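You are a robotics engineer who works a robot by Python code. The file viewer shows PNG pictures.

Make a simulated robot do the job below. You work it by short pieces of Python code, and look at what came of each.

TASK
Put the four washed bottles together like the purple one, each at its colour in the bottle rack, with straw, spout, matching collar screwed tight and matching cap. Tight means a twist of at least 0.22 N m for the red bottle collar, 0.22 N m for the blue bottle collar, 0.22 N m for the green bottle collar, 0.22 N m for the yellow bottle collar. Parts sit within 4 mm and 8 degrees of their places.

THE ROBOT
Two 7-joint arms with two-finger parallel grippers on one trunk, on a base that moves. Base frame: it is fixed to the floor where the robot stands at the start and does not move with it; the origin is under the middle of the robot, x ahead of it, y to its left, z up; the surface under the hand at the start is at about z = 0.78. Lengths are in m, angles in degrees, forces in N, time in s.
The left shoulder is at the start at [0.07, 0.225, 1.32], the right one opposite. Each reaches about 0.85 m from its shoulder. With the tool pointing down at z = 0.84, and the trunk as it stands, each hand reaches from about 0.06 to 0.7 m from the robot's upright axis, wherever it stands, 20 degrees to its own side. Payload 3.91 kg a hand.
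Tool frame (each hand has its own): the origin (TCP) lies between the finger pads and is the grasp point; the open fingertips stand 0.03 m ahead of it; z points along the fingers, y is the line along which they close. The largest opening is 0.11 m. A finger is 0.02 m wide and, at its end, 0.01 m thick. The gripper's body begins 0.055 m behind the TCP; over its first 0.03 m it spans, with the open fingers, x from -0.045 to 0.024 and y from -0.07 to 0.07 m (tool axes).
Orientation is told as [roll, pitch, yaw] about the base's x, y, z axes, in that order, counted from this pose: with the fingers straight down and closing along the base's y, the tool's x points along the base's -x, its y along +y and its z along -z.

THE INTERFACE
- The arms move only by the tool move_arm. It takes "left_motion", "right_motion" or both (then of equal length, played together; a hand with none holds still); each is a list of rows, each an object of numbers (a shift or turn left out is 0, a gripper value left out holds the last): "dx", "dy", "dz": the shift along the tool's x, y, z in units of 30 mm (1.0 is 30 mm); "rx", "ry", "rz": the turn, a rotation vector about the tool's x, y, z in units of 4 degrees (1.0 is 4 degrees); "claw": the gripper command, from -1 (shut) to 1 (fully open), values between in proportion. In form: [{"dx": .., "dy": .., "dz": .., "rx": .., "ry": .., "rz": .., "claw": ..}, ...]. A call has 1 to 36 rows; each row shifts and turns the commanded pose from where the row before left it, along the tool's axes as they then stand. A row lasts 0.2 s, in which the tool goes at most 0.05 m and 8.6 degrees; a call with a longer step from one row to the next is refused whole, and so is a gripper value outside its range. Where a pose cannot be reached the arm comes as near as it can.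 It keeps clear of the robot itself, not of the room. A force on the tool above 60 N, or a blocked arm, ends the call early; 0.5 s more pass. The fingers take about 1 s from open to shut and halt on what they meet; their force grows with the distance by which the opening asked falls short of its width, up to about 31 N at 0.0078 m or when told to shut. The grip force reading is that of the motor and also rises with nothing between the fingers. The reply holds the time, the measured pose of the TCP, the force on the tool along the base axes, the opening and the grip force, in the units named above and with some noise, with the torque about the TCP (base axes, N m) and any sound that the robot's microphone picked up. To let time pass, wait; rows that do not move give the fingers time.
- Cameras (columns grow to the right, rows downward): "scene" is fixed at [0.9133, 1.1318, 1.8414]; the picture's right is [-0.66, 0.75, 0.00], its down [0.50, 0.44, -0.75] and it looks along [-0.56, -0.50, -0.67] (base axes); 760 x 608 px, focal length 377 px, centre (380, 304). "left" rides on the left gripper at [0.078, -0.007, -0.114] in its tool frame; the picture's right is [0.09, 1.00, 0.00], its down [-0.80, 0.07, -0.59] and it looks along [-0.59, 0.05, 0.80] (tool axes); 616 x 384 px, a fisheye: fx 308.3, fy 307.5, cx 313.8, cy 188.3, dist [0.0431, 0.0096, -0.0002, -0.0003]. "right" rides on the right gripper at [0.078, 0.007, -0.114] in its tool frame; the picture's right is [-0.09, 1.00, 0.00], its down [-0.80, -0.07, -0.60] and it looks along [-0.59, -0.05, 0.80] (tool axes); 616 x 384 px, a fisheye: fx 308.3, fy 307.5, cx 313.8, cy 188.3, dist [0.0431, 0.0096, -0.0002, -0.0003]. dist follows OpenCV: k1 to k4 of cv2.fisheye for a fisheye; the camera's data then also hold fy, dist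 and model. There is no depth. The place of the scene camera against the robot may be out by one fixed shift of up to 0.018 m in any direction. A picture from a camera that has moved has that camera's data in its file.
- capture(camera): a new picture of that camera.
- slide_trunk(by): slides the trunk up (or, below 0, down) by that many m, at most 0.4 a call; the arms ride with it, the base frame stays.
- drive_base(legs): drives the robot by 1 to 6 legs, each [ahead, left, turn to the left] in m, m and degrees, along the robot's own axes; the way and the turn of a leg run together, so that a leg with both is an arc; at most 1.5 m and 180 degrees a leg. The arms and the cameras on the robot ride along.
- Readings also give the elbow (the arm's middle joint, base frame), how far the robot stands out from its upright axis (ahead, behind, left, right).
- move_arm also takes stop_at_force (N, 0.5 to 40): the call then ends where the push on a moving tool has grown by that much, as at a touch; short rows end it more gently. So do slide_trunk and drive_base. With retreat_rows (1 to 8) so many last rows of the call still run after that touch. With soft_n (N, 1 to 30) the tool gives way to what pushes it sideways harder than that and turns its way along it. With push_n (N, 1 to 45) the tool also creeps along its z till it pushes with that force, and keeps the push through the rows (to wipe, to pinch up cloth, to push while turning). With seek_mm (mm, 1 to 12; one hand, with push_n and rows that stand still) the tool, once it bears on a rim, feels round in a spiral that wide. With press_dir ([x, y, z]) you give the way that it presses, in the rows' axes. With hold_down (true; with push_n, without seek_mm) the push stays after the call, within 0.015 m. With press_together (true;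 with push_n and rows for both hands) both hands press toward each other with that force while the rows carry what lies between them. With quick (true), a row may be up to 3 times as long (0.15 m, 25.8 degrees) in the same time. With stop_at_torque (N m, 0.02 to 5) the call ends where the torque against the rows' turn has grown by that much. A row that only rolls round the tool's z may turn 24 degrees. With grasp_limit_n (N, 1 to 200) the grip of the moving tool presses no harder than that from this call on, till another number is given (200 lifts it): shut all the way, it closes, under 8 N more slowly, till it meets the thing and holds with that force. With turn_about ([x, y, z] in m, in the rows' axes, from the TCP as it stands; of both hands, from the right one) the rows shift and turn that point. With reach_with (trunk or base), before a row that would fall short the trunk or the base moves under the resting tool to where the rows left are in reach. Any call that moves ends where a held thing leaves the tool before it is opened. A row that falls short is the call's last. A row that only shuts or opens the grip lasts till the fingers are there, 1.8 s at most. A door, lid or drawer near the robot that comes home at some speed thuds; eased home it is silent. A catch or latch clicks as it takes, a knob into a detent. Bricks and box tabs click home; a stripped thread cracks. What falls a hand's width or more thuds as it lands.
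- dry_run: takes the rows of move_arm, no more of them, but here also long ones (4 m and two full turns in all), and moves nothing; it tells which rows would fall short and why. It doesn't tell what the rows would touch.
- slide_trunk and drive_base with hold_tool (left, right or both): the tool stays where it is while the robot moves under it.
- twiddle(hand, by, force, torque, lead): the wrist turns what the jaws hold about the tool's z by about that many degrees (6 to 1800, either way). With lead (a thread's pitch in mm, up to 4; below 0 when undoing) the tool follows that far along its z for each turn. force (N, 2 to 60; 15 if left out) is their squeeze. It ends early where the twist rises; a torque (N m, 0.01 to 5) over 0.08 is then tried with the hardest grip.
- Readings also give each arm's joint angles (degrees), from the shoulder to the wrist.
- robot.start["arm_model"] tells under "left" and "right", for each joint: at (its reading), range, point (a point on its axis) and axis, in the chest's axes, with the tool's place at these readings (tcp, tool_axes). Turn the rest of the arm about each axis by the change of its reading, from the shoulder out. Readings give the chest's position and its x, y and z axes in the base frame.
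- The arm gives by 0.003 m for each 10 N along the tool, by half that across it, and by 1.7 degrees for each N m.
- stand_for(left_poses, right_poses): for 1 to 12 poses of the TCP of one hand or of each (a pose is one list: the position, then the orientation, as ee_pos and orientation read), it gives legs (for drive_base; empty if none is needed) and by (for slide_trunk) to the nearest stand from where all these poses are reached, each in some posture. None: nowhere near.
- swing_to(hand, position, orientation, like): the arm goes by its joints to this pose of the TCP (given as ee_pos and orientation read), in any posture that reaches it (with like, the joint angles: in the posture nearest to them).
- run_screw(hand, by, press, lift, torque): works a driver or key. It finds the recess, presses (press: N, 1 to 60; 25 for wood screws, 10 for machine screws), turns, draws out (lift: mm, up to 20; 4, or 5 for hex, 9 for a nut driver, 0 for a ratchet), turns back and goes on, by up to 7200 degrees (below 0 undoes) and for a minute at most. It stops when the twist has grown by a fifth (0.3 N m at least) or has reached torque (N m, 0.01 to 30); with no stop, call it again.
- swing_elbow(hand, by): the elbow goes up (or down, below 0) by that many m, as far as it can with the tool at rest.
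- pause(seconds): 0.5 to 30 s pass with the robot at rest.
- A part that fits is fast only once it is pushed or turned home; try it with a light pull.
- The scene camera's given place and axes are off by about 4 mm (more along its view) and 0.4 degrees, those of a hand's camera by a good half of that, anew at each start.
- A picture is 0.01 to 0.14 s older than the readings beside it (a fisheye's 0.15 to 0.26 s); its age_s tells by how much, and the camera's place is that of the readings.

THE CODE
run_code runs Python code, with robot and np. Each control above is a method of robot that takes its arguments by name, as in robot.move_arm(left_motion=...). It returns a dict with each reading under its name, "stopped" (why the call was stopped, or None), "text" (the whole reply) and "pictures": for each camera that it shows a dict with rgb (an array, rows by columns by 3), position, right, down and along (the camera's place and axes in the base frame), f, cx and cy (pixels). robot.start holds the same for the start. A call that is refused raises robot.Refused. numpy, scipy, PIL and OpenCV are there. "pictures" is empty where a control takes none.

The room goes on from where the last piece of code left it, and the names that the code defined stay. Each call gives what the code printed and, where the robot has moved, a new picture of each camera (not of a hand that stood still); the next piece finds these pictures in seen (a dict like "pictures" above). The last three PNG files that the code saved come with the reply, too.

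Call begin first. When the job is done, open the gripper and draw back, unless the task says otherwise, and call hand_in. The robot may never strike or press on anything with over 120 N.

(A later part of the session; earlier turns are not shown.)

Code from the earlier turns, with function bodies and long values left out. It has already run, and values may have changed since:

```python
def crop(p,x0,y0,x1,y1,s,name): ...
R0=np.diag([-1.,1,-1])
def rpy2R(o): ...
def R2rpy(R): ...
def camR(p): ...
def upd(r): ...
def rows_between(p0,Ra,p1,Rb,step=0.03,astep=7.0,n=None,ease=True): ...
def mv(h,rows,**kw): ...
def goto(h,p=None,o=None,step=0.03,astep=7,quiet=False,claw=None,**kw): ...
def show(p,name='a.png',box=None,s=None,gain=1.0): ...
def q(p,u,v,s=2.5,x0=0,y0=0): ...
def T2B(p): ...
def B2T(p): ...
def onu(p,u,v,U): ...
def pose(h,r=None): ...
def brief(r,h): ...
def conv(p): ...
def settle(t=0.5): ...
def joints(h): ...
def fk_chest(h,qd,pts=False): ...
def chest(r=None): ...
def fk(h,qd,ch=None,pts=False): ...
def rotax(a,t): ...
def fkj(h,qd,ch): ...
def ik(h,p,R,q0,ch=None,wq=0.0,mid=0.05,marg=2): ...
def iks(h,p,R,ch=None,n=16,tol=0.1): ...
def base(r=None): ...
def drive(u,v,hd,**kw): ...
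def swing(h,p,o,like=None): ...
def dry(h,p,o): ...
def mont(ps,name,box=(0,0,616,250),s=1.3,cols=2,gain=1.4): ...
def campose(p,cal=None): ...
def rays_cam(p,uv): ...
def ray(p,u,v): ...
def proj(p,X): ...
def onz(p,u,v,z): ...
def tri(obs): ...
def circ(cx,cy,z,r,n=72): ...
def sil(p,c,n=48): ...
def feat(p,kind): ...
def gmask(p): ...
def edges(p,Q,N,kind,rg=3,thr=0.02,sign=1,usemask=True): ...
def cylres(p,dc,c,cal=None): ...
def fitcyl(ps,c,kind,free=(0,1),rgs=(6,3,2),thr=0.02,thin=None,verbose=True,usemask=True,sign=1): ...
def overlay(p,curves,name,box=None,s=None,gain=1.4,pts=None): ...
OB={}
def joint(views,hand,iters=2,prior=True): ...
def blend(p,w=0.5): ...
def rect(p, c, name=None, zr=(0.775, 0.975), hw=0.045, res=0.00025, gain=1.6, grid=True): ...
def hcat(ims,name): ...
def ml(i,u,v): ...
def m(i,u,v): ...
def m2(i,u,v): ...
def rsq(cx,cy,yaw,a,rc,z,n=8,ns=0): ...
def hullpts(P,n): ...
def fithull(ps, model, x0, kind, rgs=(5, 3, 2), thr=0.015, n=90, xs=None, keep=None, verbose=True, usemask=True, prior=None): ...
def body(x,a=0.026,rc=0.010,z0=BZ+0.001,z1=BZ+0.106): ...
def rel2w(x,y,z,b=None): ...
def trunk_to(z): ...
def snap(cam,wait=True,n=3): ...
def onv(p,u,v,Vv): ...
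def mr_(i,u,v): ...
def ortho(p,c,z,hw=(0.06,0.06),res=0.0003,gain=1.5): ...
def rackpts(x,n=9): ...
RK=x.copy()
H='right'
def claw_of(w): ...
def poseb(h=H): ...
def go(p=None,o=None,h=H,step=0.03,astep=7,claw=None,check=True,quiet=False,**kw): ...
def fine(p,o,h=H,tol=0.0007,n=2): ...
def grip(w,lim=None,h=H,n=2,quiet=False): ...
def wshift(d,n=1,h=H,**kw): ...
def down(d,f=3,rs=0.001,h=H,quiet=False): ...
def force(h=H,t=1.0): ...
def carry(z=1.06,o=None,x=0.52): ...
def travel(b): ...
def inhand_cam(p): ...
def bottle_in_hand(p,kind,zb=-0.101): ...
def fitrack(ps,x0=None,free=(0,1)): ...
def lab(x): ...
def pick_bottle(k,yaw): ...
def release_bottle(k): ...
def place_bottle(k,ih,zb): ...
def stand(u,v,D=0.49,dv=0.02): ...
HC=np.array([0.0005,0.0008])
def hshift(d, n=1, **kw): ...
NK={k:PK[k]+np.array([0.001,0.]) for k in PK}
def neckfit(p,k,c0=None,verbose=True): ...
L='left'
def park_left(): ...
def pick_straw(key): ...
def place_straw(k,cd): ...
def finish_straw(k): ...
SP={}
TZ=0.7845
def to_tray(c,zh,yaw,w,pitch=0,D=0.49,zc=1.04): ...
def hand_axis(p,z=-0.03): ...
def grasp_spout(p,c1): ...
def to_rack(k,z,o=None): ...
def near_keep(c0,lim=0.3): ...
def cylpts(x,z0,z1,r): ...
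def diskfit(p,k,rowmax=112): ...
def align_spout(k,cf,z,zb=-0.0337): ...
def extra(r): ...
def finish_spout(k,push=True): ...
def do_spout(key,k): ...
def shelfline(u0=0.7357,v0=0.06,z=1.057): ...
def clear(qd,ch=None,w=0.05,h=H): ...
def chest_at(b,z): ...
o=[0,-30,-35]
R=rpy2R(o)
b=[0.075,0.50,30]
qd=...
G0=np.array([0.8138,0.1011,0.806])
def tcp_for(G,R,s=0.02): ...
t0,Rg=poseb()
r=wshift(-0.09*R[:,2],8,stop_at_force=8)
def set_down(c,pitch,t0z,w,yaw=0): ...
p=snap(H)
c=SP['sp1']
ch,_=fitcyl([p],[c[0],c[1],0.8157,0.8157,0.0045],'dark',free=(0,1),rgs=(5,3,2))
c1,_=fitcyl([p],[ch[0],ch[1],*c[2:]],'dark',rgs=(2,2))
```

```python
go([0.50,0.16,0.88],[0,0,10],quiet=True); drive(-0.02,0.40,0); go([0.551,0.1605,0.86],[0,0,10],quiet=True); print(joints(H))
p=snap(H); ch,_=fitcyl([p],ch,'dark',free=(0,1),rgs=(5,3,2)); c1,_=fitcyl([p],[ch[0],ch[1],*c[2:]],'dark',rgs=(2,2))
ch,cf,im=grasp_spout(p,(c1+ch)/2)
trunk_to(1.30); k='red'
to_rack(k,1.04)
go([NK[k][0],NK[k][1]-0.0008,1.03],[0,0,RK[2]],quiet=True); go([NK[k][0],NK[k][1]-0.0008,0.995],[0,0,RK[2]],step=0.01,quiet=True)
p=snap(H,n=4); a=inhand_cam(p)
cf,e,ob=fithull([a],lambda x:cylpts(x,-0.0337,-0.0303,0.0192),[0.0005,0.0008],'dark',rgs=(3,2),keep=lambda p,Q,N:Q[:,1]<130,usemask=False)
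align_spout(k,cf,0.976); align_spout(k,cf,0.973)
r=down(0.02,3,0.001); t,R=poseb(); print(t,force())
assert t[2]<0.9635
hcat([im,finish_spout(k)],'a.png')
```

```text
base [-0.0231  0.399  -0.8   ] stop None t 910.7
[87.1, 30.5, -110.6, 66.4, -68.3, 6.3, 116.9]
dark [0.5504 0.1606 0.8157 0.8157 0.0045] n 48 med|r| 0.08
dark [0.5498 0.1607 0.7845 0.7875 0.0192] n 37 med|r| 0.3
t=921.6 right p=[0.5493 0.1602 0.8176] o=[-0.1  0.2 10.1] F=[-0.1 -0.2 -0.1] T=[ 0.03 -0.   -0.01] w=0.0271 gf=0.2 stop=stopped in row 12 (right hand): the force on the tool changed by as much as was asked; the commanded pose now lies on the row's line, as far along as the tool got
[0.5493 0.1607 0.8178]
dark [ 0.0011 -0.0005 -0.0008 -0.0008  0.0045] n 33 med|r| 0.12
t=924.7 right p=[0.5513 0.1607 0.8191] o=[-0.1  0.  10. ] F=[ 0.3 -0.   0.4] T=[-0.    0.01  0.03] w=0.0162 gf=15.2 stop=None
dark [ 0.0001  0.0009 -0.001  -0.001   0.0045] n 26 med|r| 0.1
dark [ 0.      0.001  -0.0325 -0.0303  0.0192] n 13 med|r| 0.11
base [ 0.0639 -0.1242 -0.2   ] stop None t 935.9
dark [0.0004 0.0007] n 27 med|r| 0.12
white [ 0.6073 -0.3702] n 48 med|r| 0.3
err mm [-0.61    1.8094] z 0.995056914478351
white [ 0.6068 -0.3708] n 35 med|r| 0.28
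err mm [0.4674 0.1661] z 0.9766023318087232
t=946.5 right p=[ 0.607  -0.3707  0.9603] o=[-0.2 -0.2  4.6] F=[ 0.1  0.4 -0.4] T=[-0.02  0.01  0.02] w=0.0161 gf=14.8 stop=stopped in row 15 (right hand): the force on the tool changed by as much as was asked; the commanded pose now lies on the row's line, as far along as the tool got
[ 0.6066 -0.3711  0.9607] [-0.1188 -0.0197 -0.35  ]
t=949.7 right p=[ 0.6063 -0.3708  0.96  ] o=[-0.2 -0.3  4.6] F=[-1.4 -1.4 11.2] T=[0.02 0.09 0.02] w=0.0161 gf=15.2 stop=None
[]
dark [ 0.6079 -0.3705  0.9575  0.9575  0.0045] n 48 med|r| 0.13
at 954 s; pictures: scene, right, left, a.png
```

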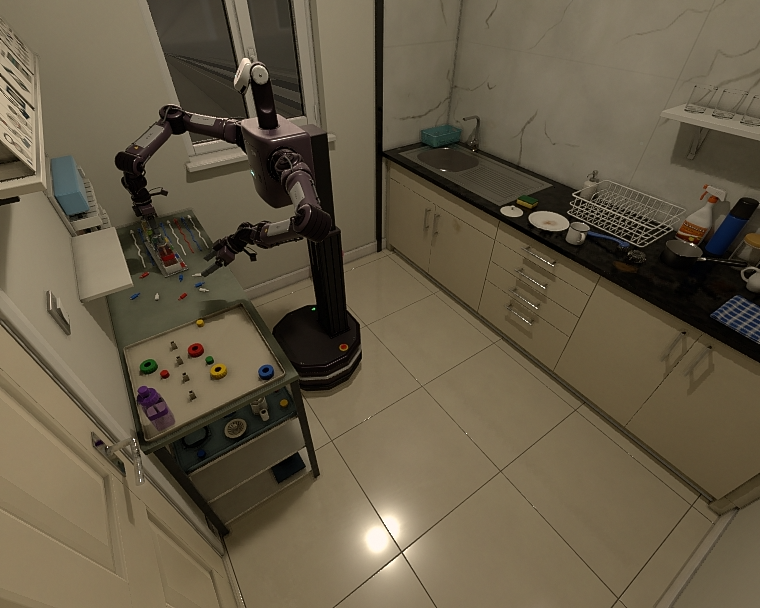

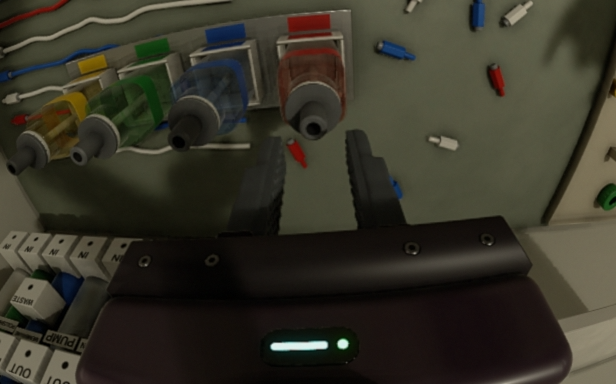

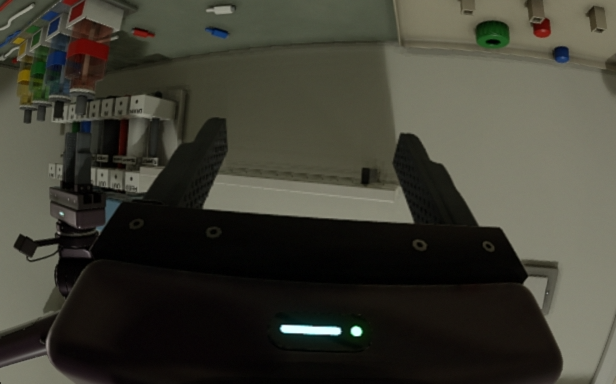

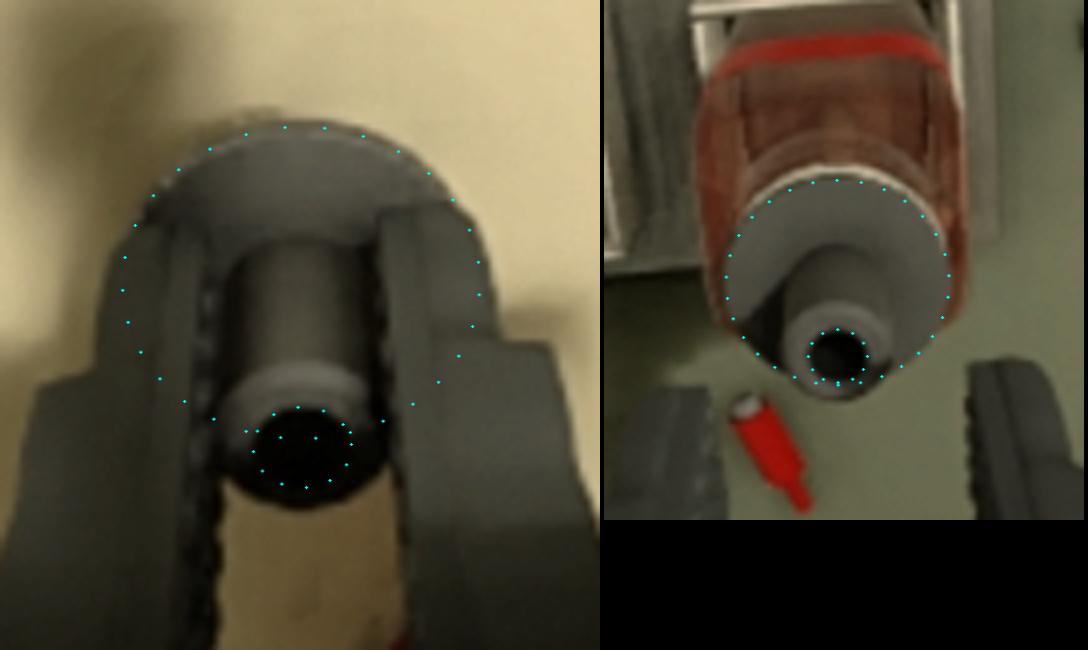

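```python
CT=0.8072
def colfit(p,c,k,zb=TZ,zt=CT,rgs=(5,3,2)):
    c1,_=fitcyl([p],[c[0],c[1],zb+0.001,zt-0.001,0.0248],k,rgs=rgs)
    ch,_=fitcyl([p],[c1[0],c1[1],zt,zt,0.011],'dark',free=(0,1,4),rgs=(3,2),thr=0.015)
    return c1,ch
k='yellow'; c=OB['col_'+k]
to_tray(c,0.86,10,0.072)
p=snap(H); c1,ch=colfit(p,c,k)
overlay(p,[circ(c1[0],c1[1],CT,0.025,40),circ(c1[0],c1[1],TZ,0.025,40),circ(ch[0],ch[1],CT,ch[4],16)],'a.png',(245,50,385,180),6,gain=1.5)
```

```text
base [ 0.0499  0.5949 -0.6   ] stop None t 961.3
[87.3, 30.4, -122.3, 69.0, -57.2, 9.1, 121.7]
yellow [0.6089 0.3479 0.7855 0.8062 0.0248] n 41 med|r| 0.41
dark [0.6087 0.348  0.8072 0.8072 0.0109] n 48 med|r| 0.16
at 966 s; pictures: scene, right, left, a.png
```

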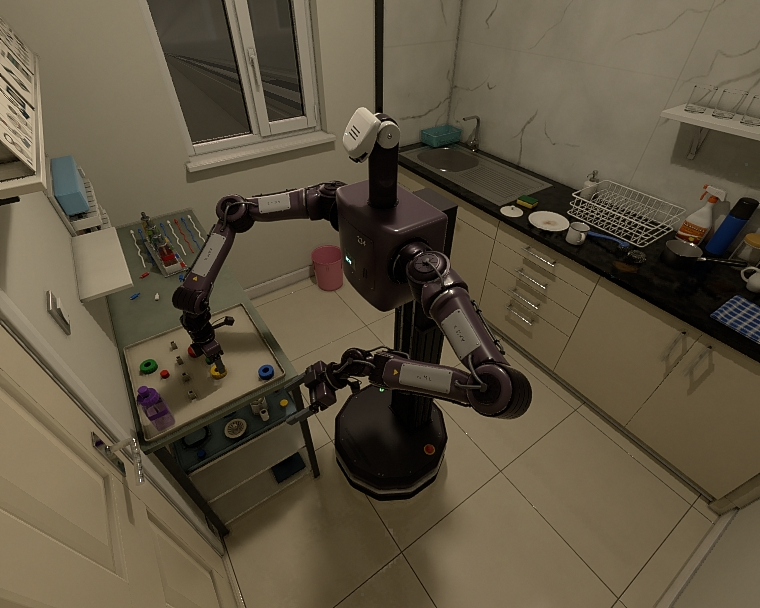

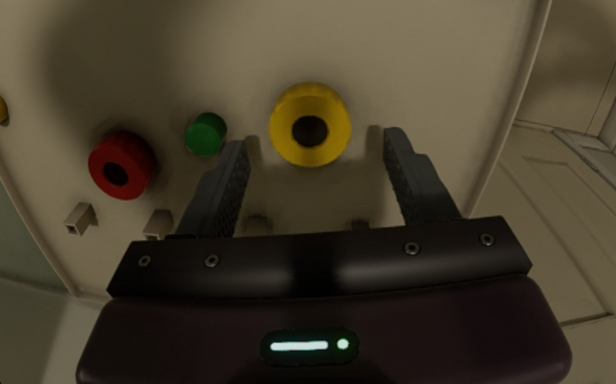

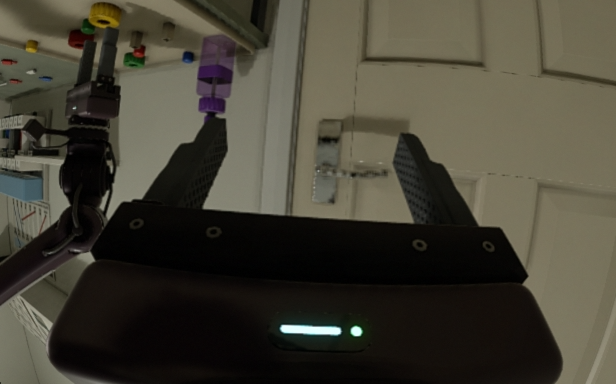

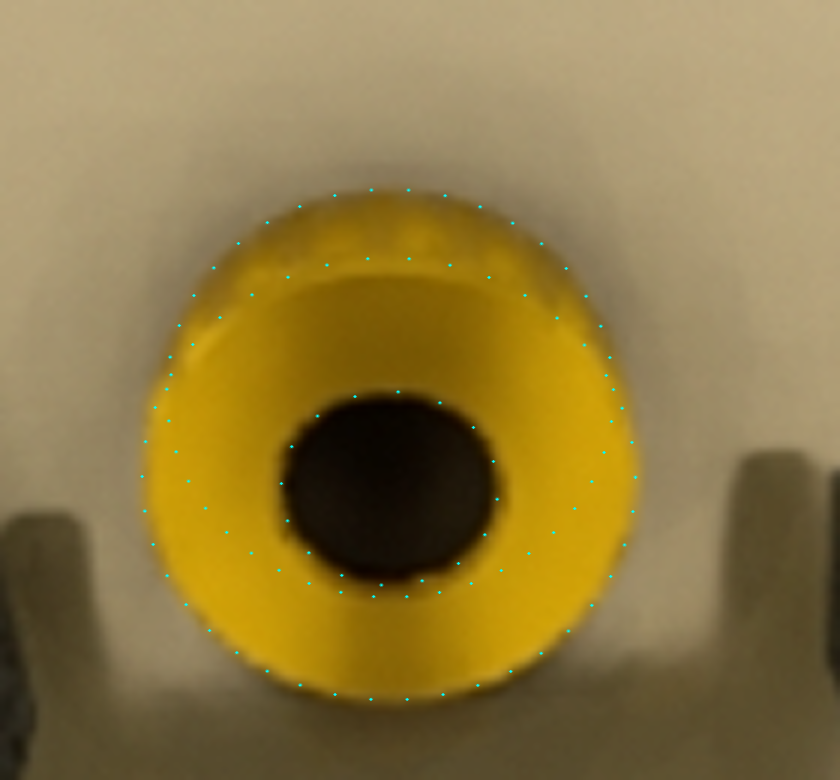

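```python
def grasp_collar(p,c,k,lim=12):
    d=np.array(c[:2])-hand_axis(p)[:2]
    grip(0.063,quiet=True); settle(); wshift([*d,0]); settle()
    r=wshift([0,0,0.8175-p['tcp'][2]],12,stop_at_force=4); assert not r['stopped']
    t,R=poseb()
    o=R2rpy(R); print('level',o)
    if np.abs(o[:2]).max()>0.25: mv(H,rows_between(t,R,t,rpy2R([0,0,o[2]]))); 
    p=snap(H); a=inhand_cam(p); zt=CT-p['tcp'][2]; print(p['tcp'])
    c1,ch=colfit(a,[0,0],k,TZ-p['tcp'][2],zt)
    d=(c1[:2]+ch[:2])/2-HC; assert np.abs(d).max()<0.004
    hshift([*d,0]); settle()
    r=grip(0,lim); assert 0.046<r['right_grip_width']<0.053
    r=wshift([0,0,0.04],5); p=snap(H,n=4); a=inhand_cam(p)
    c1,ch=colfit(a,[0,0],k,zt-(CT-TZ),zt,rgs=(3,2))
    return (c1[:2]+ch[:2])/2,zt,overlay(a,[circ(c1[0],c1[1],zt,0.025,40),circ(c1[0],c1[1],zt-(CT-TZ),0.025,40),circ(ch[0],ch[1],zt,ch[4],16)],None,(235,90,395,235),4,gain=1.5)
cc,zt,im=grasp_collar(p,(c1+ch)/2,k)
def hover_spout(k,z,yaw,off=0.03):
    R=rpy2R([0,0,yaw]); e=(R@R0)[:,0]
    go([*(NK[k]+off*e[:2]),z],[0,0,yaw],quiet=True); p=snap(H,n=4)
    ch,_=fitcyl([p],[*NK[k],0.9575,0.9575,0.0045],'dark',free=(0,1),rgs=(4,2),thr=0.01)
    return p,ch[:2],e
to_rack(k,1.04)
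go([*NK[k],1.03],[0,0,90],quiet=True); print(joints(H),clear(joints(H)))
p,s,e=hover_spout(k,1.008,90)
hcat([im,overlay(p,[circ(*s,0.9575,0.0045,12),circ(*s,0.926,0.0193,30)],None,(235,20,395,165),4,gain=1.6)],'a.png')
```

```text
level [-0.0154  0.1414  9.8289]
[0.6079 0.3466 0.8163]
yellow [ 0.001   0.0017 -0.0308 -0.0101  0.0248] n 34 med|r| 0.61
dark [ 0.0005  0.0019 -0.0091 -0.0091  0.0108] n 48 med|r| 0.36
t=975.1 right p=[0.6069 0.3472 0.8166] o=[-0.2  0.2  9.8] F=[-0.2 -0.5 -0.5] T=[-0.03 -0.01  0.  ] w=0.0483 gf=11.7 stop=None
yellow [ 0.0012  0.0007 -0.0308 -0.0101  0.0248] n 26 med|r| 0.16
dark [-0.      0.0008 -0.0091 -0.0091  0.0111] n 37 med|r| 0.37
base [ 0.0789 -0.2787 -0.4   ] stop None t 986.6
[115.7, 45.8, -132.9, 80.1, -69.3, 21.3, 31.3] {'purifier': 0.084}
dark [ 0.6273 -0.6416  0.9575  0.9575  0.0045] n 43 med|r| 0.23
at 993 s; pictures: scene, right, left, a.png
```

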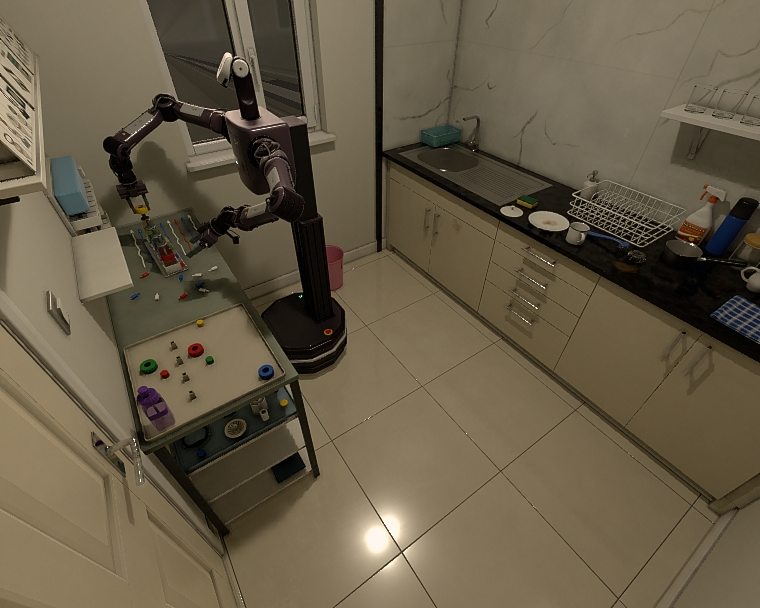

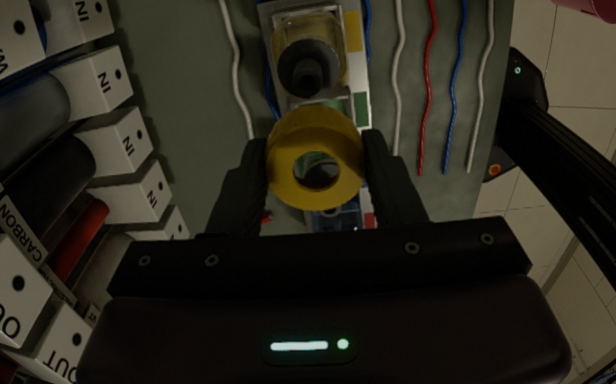

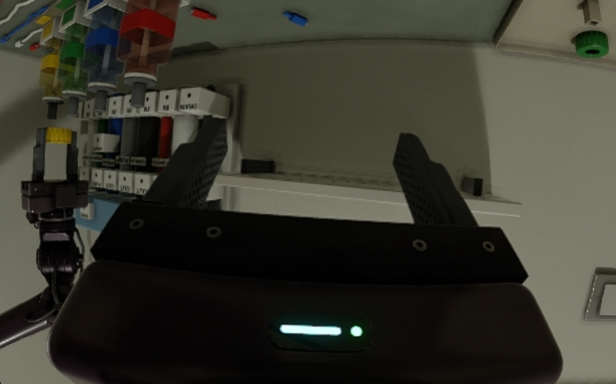

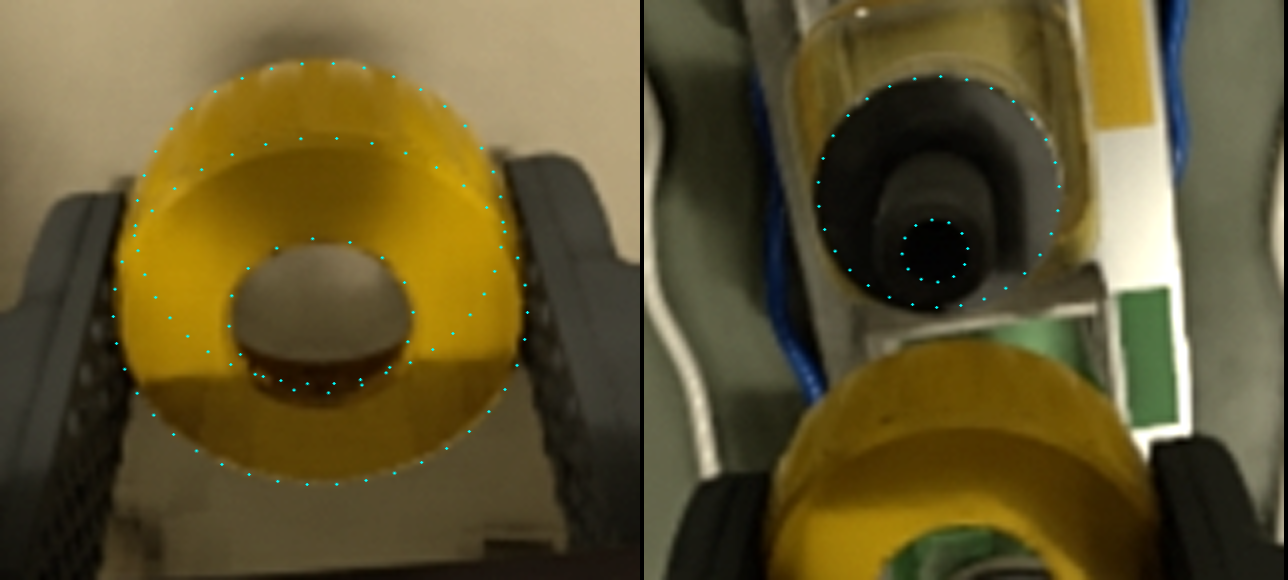

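```python
cc=np.array([0.0008,0.0008])
cp=p['tcp']+p['R']@R0@np.r_[cc,zt-0.022]; d=s-cp[:2]
wshift([*d,0],3); t,R=poseb(); print('after shift, err mm',(s-(t+R@R0@np.r_[cc,zt-0.022])[:2])*1000,R2rpy(R))
r=wshift([0,0,0.968-t[2]],14,stop_at_force=3); brief(r,H); assert not r['stopped']
p=snap(H,n=4); a=inhand_cam(p); zs=0.9575-p['tcp'][2]
ch,_=fitcyl([a],[*cc,zs,zs,0.0045],'dark',free=(0,1),rgs=(4,2),thr=0.006,usemask=False)
overlay(a,[circ(*cc,zt,0.011,20),circ(ch[0],ch[1],zs,0.0045,12)],'a.png',(265,120,365,215),7,gain=2.2)
```

```text
after shift, err mm [-0.1152 -0.6033] [-0.1635  0.1689 90.4166]
t=997.9 right p=[ 0.627  -0.6415  0.9685] o=[-0.2  0.2 90.2] F=[ 0.  -0.2  0.3] T=[-0.02 -0.    0.  ] w=0.0483 gf=11.5 stop=None
dark [ 0.0014  0.0007 -0.0112 -0.0112  0.0045] n 48 med|r| 0.23
at 998 s; pictures: scene, right, a.png
```

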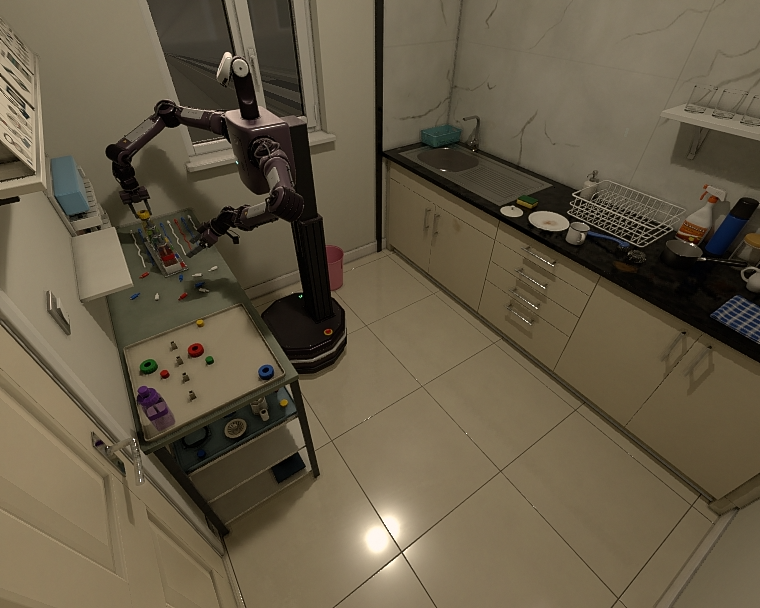

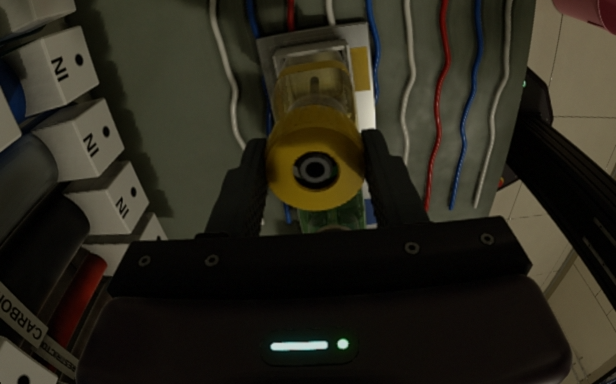

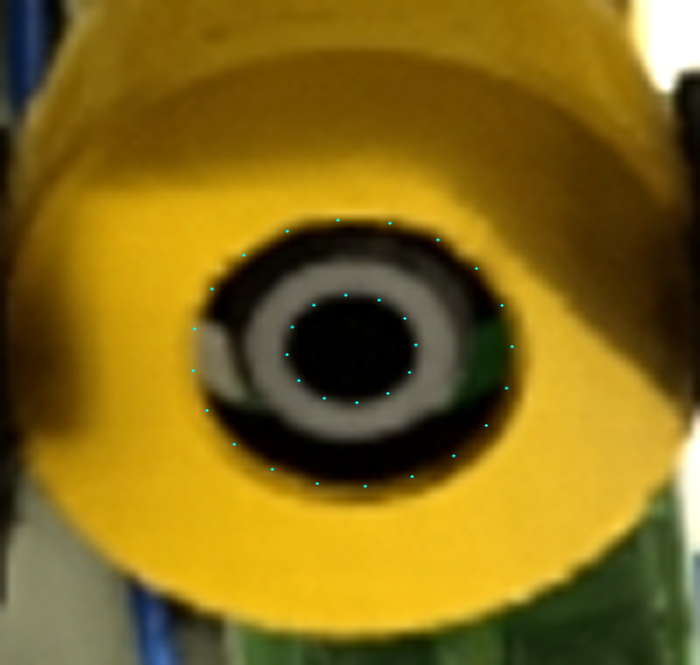

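```python
def wrench(n=6,h=H):
    F=[];Tq=[]
    for i in range(n):
        r=settle(); F.append(B2T(r[h+'_mean force'])); Tq.append(B2T(r[h+'_torque']))
    return np.mean(F,0).round(2),np.mean(Tq,0).round(3)
print(wrench())
r=down(0.028,3,0.001); t,R=poseb(); print(t,R2rpy(R),wrench(),extra(r))
```

```text
(array([ 0.2 , -0.04, -0.07]), array([ 0.   , -0.007, -0.007]))
t=1005.5 right p=[ 0.6284 -0.643   0.9518] o=[-0.2  0.3 90.4] F=[-0.4  0.7 -1.3] T=[ 0.    0.02 -0.01] w=0.0483 gf=11.8 stop=stopped in row 18 (right hand): the force on the tool changed by as much as was asked; the commanded pose now lies on the row's line, as far along as the tool got
[ 0.6287 -0.6429  0.9523] [-0.1554  0.2752 90.3912] (array([-0.09,  0.03, -0.21]), array([ 0.011, -0.002,  0.002])) ["stopped in row 18 (right hand): the force on the tool changed by as much as was asked; the commanded pose now lies on the row's line, as far along as the tool got"]
at 1009 s; pictures: scene, right
```

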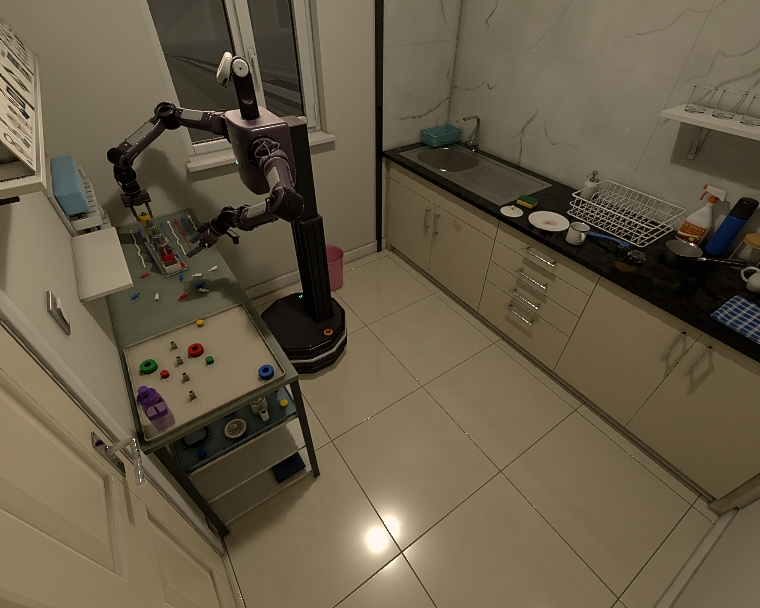

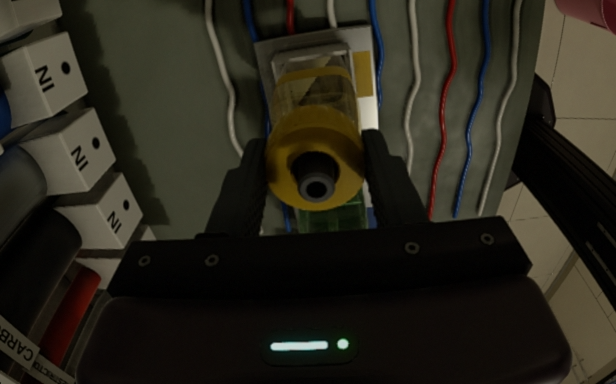

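```python
def observe(k,yaw=-45,dist=0.175,z=0.935):
    e=np.array([np.cos(np.radians(yaw+6)),np.sin(np.radians(yaw+6))]); tp=NK[k]-dist*e
    t,R=poseb(L)
    if np.linalg.norm(t[:2]-tp)>0.15: go([tp[0]-0.02,tp[1]+0.12,0.99],[0,-58,yaw+10],h=L,quiet=True)
    go([*tp,z],[0,-58,yaw],h=L,step=0.02,quiet=True)
wshift([0,0,0.001])
observe('yellow'); brief(settle(),H)
r=upd(robot.move_arm(right_motion=[{}]*8,push_n=4)); brief(r,H); print(wrench(3),poseb()[0])
def side(k,name='a.png',c=None):
    pl=snap(L,n=5); im=rect(pl,NK[k] if c is None else c,zr=(0.885,0.975),hw=0.045,res=0.00012,gain=2.0)
    if name: hcat([im],name)
    return im
side('yellow')
```

```text
t=1016.0 right p=[ 0.6271 -0.6435  0.9537] o=[-0.2  0.3 90.4] F=[ 0.  -0.1  1.2] T=[ 0.02  0.   -0.01] w=0.0483 gf=12.2 stop=None
t=1017.7 right p=[ 0.6281 -0.6426  0.9512] o=[ 0.   0.  90.3] F=[-1.6  1.   4.4] T=[ 0.07  0.09 -0.01] w=0.0483 gf=12.2 stop=None
(array([-1.71,  0.89,  3.53]), array([0.078, 0.113, 0.003])) [ 0.6281 -0.6422  0.9514]
at 1020 s; pictures: scene, left, a.png
```

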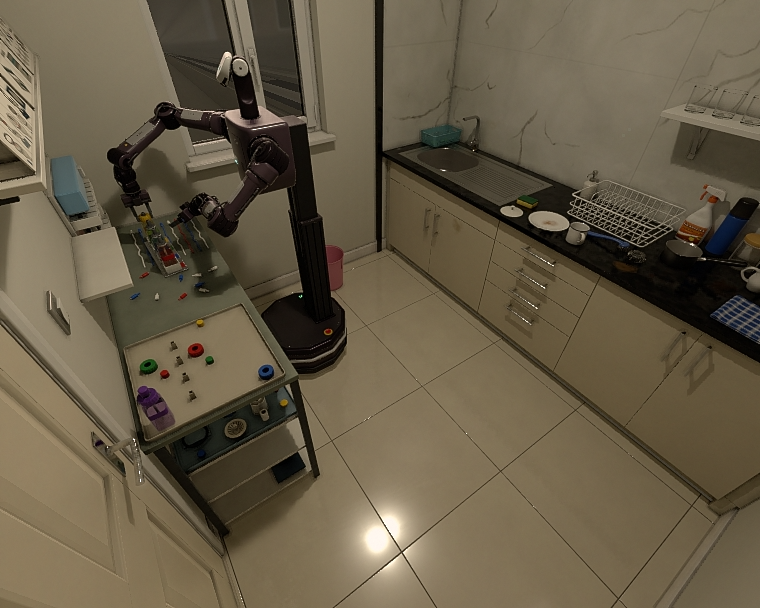

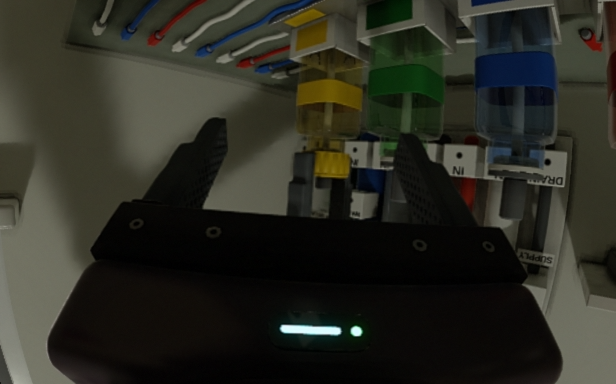

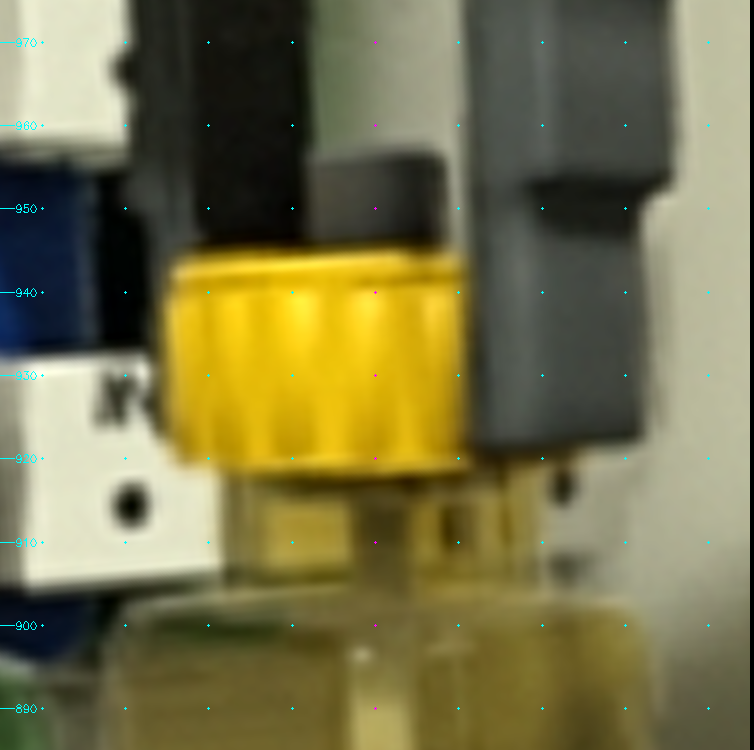

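```python
for i in range(3):
    F,Tq=wrench(2)
    if np.hypot(*F[:2])<0.6: break
    d=F[:2]/np.hypot(*F[:2])*0.0007
    wshift([*d,0]); r=upd(robot.move_arm(right_motion=[{}]*8,push_n=4)); print(wrench(3),poseb()[0],extra(r))
side('yellow')
```

```text
(array([-1.45,  0.73,  3.26]), array([-0.002,  0.089,  0.007])) [ 0.6282 -0.6425  0.9475] []
(array([-1.35,  0.54,  3.39]), array([-0.019,  0.033,  0.033])) [ 0.6281 -0.6421  0.9474] []
(array([ 0.05, -0.29,  3.15]), array([-0.038, -0.013, -0.01 ])) [ 0.627  -0.6426  0.9475] []
at 1037 s; pictures: scene, right, a.png
```

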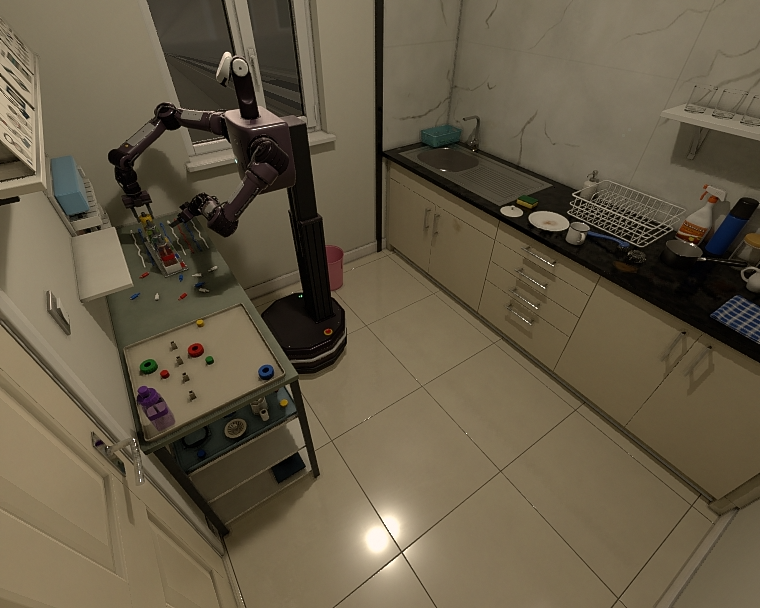

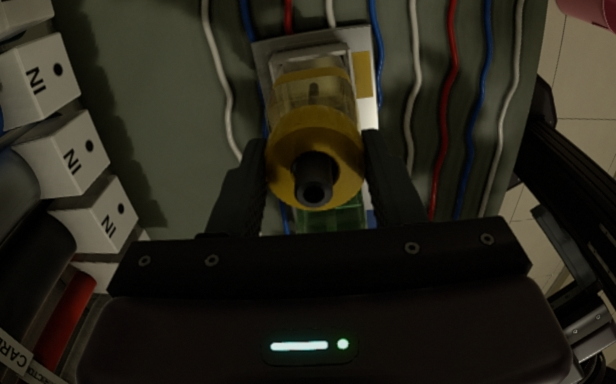

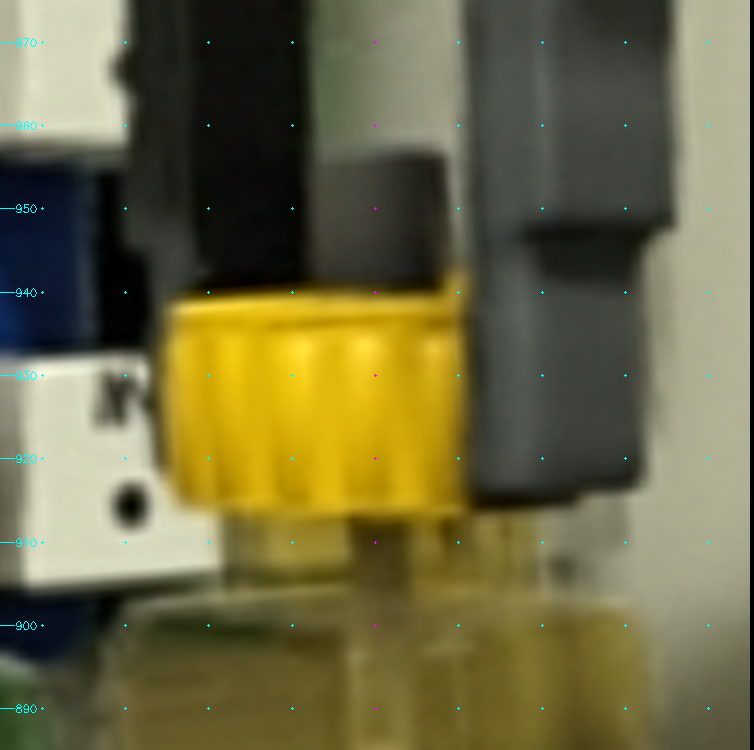

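```python
def turn(deg,rate=6,push=4,tq=0.15,nw=3):
    n=int(round(abs(deg)/rate)); kw={}
    if push: kw['push_n']=push
    if tq: kw['stop_at_torque']=tq
    r=upd(robot.move_arm(right_motion=[dict(rz=float(deg/n/4))]*n,**kw)); T0=B2T(r['right_torque']); F,Tq=wrench(nw); t,R=poseb()
    print(f'yaw {R2rpy(R)[2]:.1f} rp {R2rpy(R)[:2].round(1)} p {t} F {F} T {Tq} Tend {T0[2]:.2f} w {r["right_grip_width"]} j7 {joints(H)[6]}',extra(r))
    return r,F,Tq
for i in range(3):
    r,F,Tq=turn(40,5)
    if r['stopped']: break
side('yellow')
```

```text
yaw 50.3 rp [-0.1 -0.1] p [ 0.6266 -0.6407  0.9472] F [-0.86 -0.14  5.04] T [-0.057 -0.018  0.03 ] Tend 0.04 w 0.048 j7 65.8 []
yaw 10.3 rp [-0.2 -0. ] p [ 0.6258 -0.6415  0.9465] F [-1.15  0.38  3.21] T [0.024 0.054 0.033] Tend 0.03 w 0.048 j7 103.3 []
yaw -29.5 rp [-0.1  0. ] p [ 0.6258 -0.6418  0.9465] F [-1.01  0.78  3.74] T [-0.006  0.023  0.03 ] Tend 0.03 w 0.048 j7 140.8 []
at 1050 s; pictures: scene, right, a.png
```

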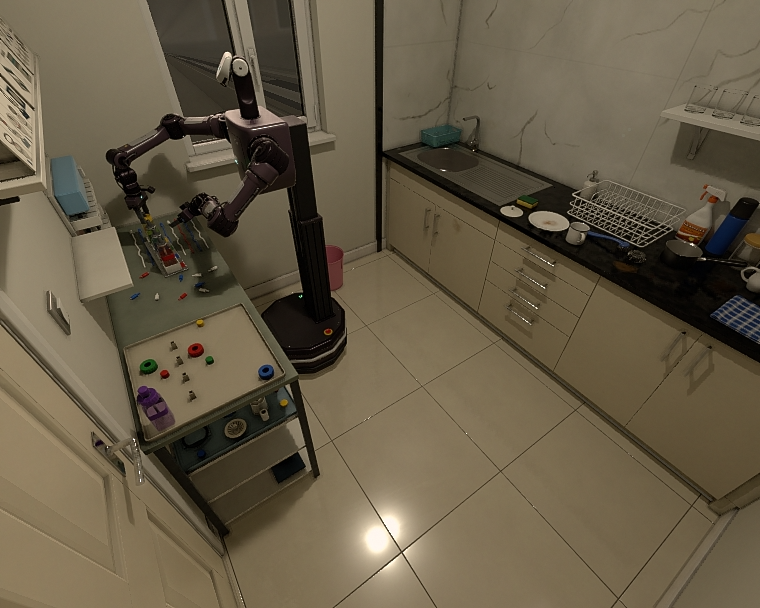

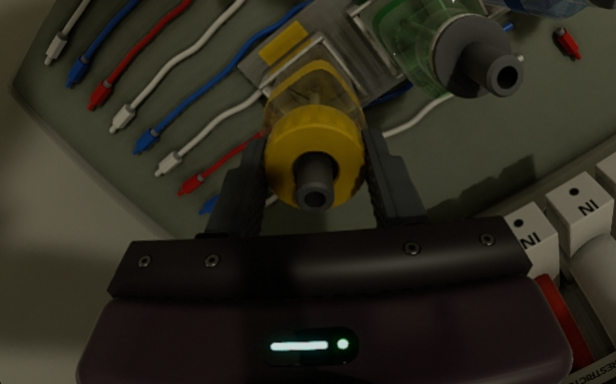

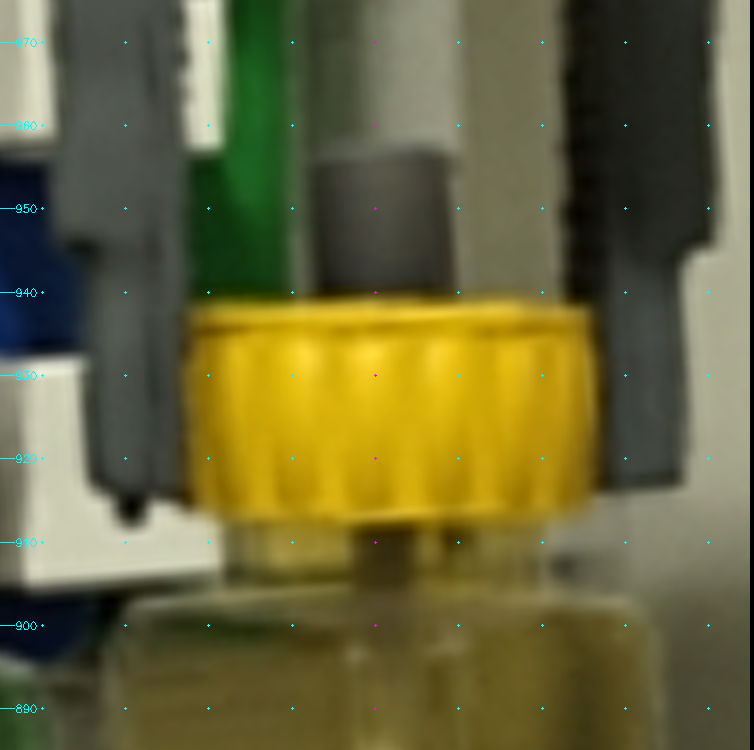

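```python
def regrip(yaw=90,lim=12):
    F=force(t=0.5); wshift([F[0]*0.00015,F[1]*0.00015,F[2]*0.0003])
    grip(0.060,quiet=True); t,R=poseb(); d=yaw-R2rpy(R)[2]; n=int(np.ceil(abs(d)/12))
    r=upd(robot.move_arm(right_motion=[dict(rz=float(-d/n/4))]*n,stop_at_force=6)); assert not r['stopped'],r['stopped']
    settle(); r=grip(0,lim,quiet=True); F,Tq=wrench(2); print('regrip w',r['right_grip_width'],'F',F,'T',Tq,poseb()[0])
    if np.hypot(*F[:2])>1.5: wshift([F[0]*0.00015,F[1]*0.00015,0])
tot=120; done=False
for s_ in range(3):
    regrip()
    for i in range(3):
        r,F,Tq=turn(40,4,tq=0.12); tot+=40
        if r['stopped'] or Tq[2]>0.1: done=True; break
    if done: break
print(tot)
side('yellow')
```

```text
regrip w 0.0484 F [0.48 0.23 0.26] T [-0.007 -0.012  0.02 ] [ 0.6259 -0.6419  0.9467]
yaw 49.6 rp [-0.  0.] p [ 0.6262 -0.6412  0.9462] F [-1.06  0.48  3.08] T [0.015 0.021 0.03 ] Tend 0.02 w 0.0484 j7 65.7 []
yaw 9.8 rp [ 0.2 -0. ] p [ 0.6264 -0.6414  0.9464] F [-0.73  0.37  3.55] T [-0.019 -0.008  0.05 ] Tend 0.04 w 0.0484 j7 103.0 []
yaw -30.4 rp [ 0.1 -0.2] p [ 0.6265 -0.6419  0.9456] F [-0.84  0.74  3.66] T [0.04  0.017 0.023] Tend 0.04 w 0.0484 j7 141.1 []
regrip w 0.0495 F [0.64 0.12 0.29] T [-0.013 -0.009  0.005] [ 0.6261 -0.6418  0.9454]
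yaw 50.1 rp [-0.  -0.4] p [ 0.6255 -0.6419  0.9449] F [ 0.   -0.51  4.98] T [-0.053 -0.034  0.047] Tend 0.06 w 0.0495 j7 65.1 []
yaw 10.1 rp [ 0.  -0.1] p [ 0.6262 -0.6422  0.9447] F [-0.73  0.23  3.19] T [-0.015 -0.011  0.037] Tend 0.01 w 0.0495 j7 102.6 []
yaw -30.1 rp [-0.1 -0.2] p [ 0.6267 -0.6413  0.9444] F [-0.73  0.8   3.57] T [ 0.001 -0.003  0.033] Tend 0.05 w 0.0495 j7 140.8 []
regrip w 0.0484 F [ 0.47 -0.13  0.48] T [ 0.006 -0.024  0.015] [ 0.6259 -0.6413  0.9437]
yaw 50.2 rp [-0.1  0. ] p [ 0.6266 -0.6413  0.9429] F [ 0.73 -0.38  5.34] T [-0.03   0.01   0.027] Tend 0.06 w 0.0484 j7 64.9 []
yaw 10.4 rp [-0.2 -0.1] p [ 0.6257 -0.6411  0.9428] F [ 0.47 -0.44  2.76] T [-0.029 -0.049  0.017] Tend 0.01 w 0.0484 j7 102.3 []
yaw -29.9 rp [-0.2 -0.2] p [ 0.626  -0.6406  0.9427] F [-0.15  0.54  2.93] T [ 0.002 -0.023  0.043] Tend 0.02 w 0.0484 j7 140.5 []
480
at 1117 s; pictures: scene, right, a.png
```

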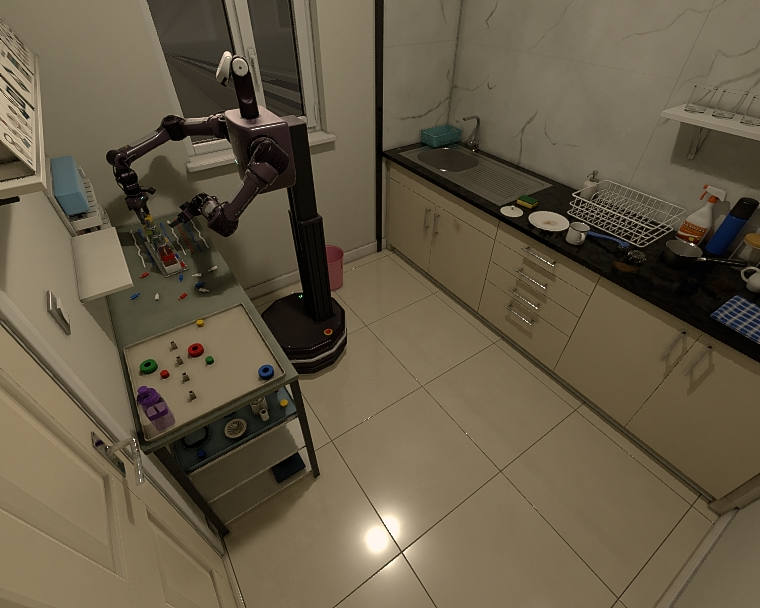

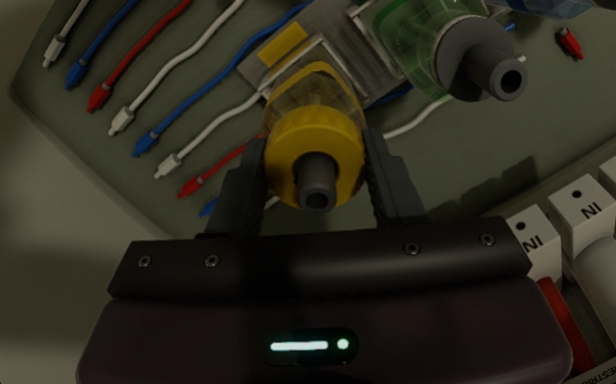

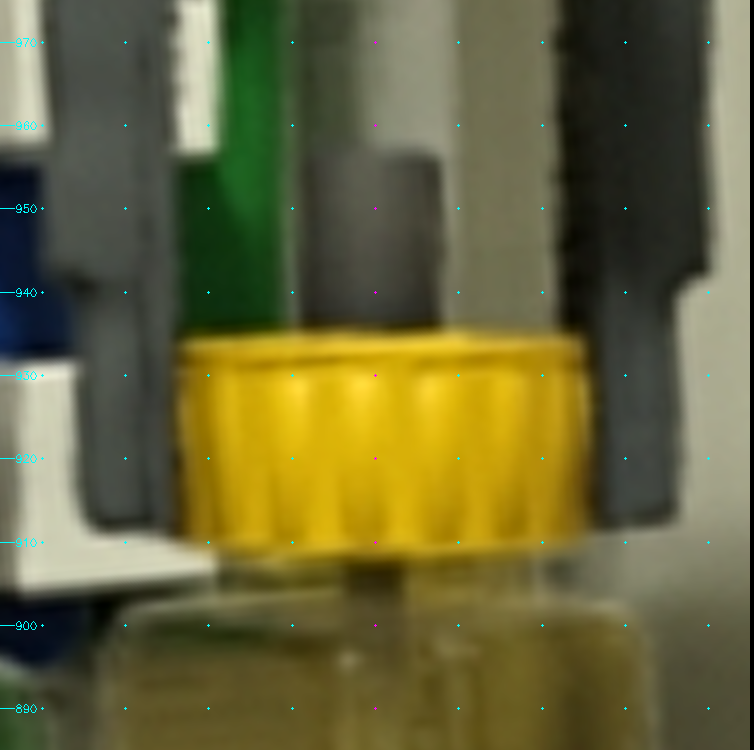

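```python
regrip()
for i in range(6):
    r,F,Tq=turn(20,2.5,tq=0.12); tot+=20
    if r['stopped'] or Tq[2]>0.08: break
print(tot)
```

```text
regrip w 0.0485 F [ 0.72 -0.41  0.62] T [-0.023 -0.052  0.005] [ 0.6263 -0.6411  0.9426]
yaw 70.2 rp [-0.2 -0. ] p [ 0.6263 -0.6414  0.9418] F [ 0.75 -0.77  3.23] T [-0.015 -0.011  0.03 ] Tend 0.02 w 0.0485 j7 46.0 []
yaw 50.2 rp [-0.  -0.1] p [ 0.6264 -0.6416  0.9416] F [-1.17  0.56  4.8 ] T [0.008 0.064 0.043] Tend 0.01 w 0.0485 j7 64.3 []
yaw 30.1 rp [ 0.  -0.2] p [ 0.6254 -0.6414  0.9414] F [-0.91  0.31  5.82] T [0.002 0.035 0.01 ] Tend 0.06 w 0.0485 j7 83.2 []
yaw 10.1 rp [ 0.  -0.2] p [ 0.6261 -0.6411  0.9412] F [-1.16  0.04  5.63] T [-0.002  0.006  0.03 ] Tend 0.04 w 0.0485 j7 102.1 []
yaw -9.9 rp [-0.  -0.1] p [ 0.6256 -0.641   0.9411] F [-0.76  0.58  3.07] T [-0.001  0.031  0.03 ] Tend 0.02 w 0.0485 j7 121.1 []
yaw -30.2 rp [ 0.1 -0.2] p [ 0.6257 -0.6406  0.9402] F [ 0.36 -0.09  4.83] T [-0.065  0.001  0.017] Tend 0.05 w 0.0485 j7 140.6 []
600
at 1150 s; pictures: scene
```

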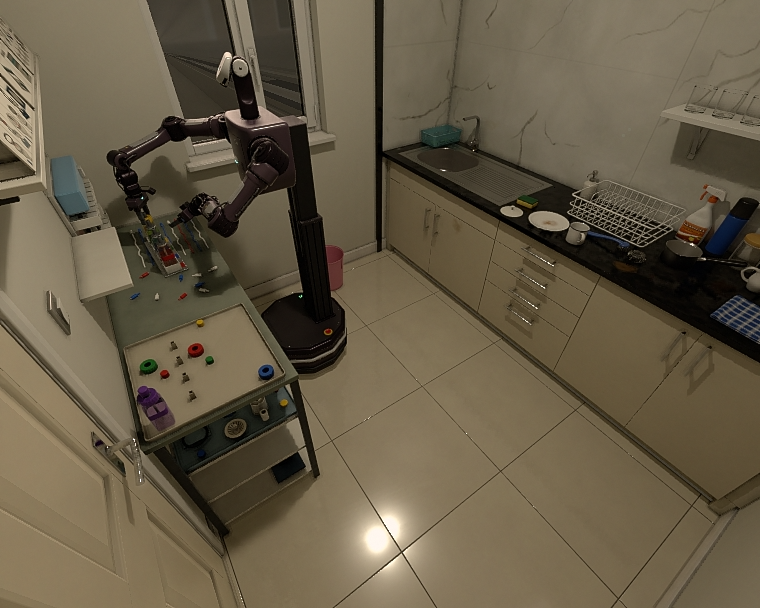

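```python
im1=side('yellow',None)
regrip()
for i in range(6):
    r,F,Tq=turn(20,2.5,tq=0.12); tot+=20
    if r['stopped'] or Tq[2]>0.08: break
print(tot)
hcat([im1,side('yellow',None)],'a.png')
```

```text
regrip w 0.0492 F [ 0.35 -0.07  0.59] T [-0.012 -0.013  0.015] [ 0.6257 -0.6419  0.9399]
yaw 70.0 rp [ 0.  -0.1] p [ 0.6265 -0.6419  0.9393] F [-0.6   0.34  3.36] T [-0.007  0.015  0.03 ] Tend 0.03 w 0.0492 j7 45.3 []
yaw 50.1 rp [-0.1 -0.3] p [ 0.6259 -0.6414  0.9394] F [ 0.45 -0.11  3.14] T [-0.016 -0.004  0.023] Tend 0.04 w 0.0492 j7 63.9 []
yaw 30.2 rp [-0.1 -0.2] p [ 0.6261 -0.6409  0.9392] F [ 0.57 -0.39  3.26] T [-0.056 -0.024  0.02 ] Tend 0.04 w 0.0492 j7 82.6 []
yaw 10.1 rp [-0.1 -0.1] p [ 0.6264 -0.6407  0.9387] F [ 0.75 -0.71  3.86] T [-0.053 -0.02   0.043] Tend 0.01 w 0.0492 j7 101.6 []
yaw -10.0 rp [-0.  -0.2] p [ 0.6264 -0.6409  0.9388] F [ 0.47 -0.29  3.5 ] T [-0.033  0.009  0.05 ] Tend 0.01 w 0.0492 j7 120.6 []
yaw -30.0 rp [-0.  -0.3] p [ 0.6258 -0.6403  0.9384] F [ 1.14 -0.53  2.94] T [-0.002 -0.007  0.07 ] Tend 0.14 w 0.0492 j7 139.9 []
720
at 1184 s; pictures: scene, a.png
```

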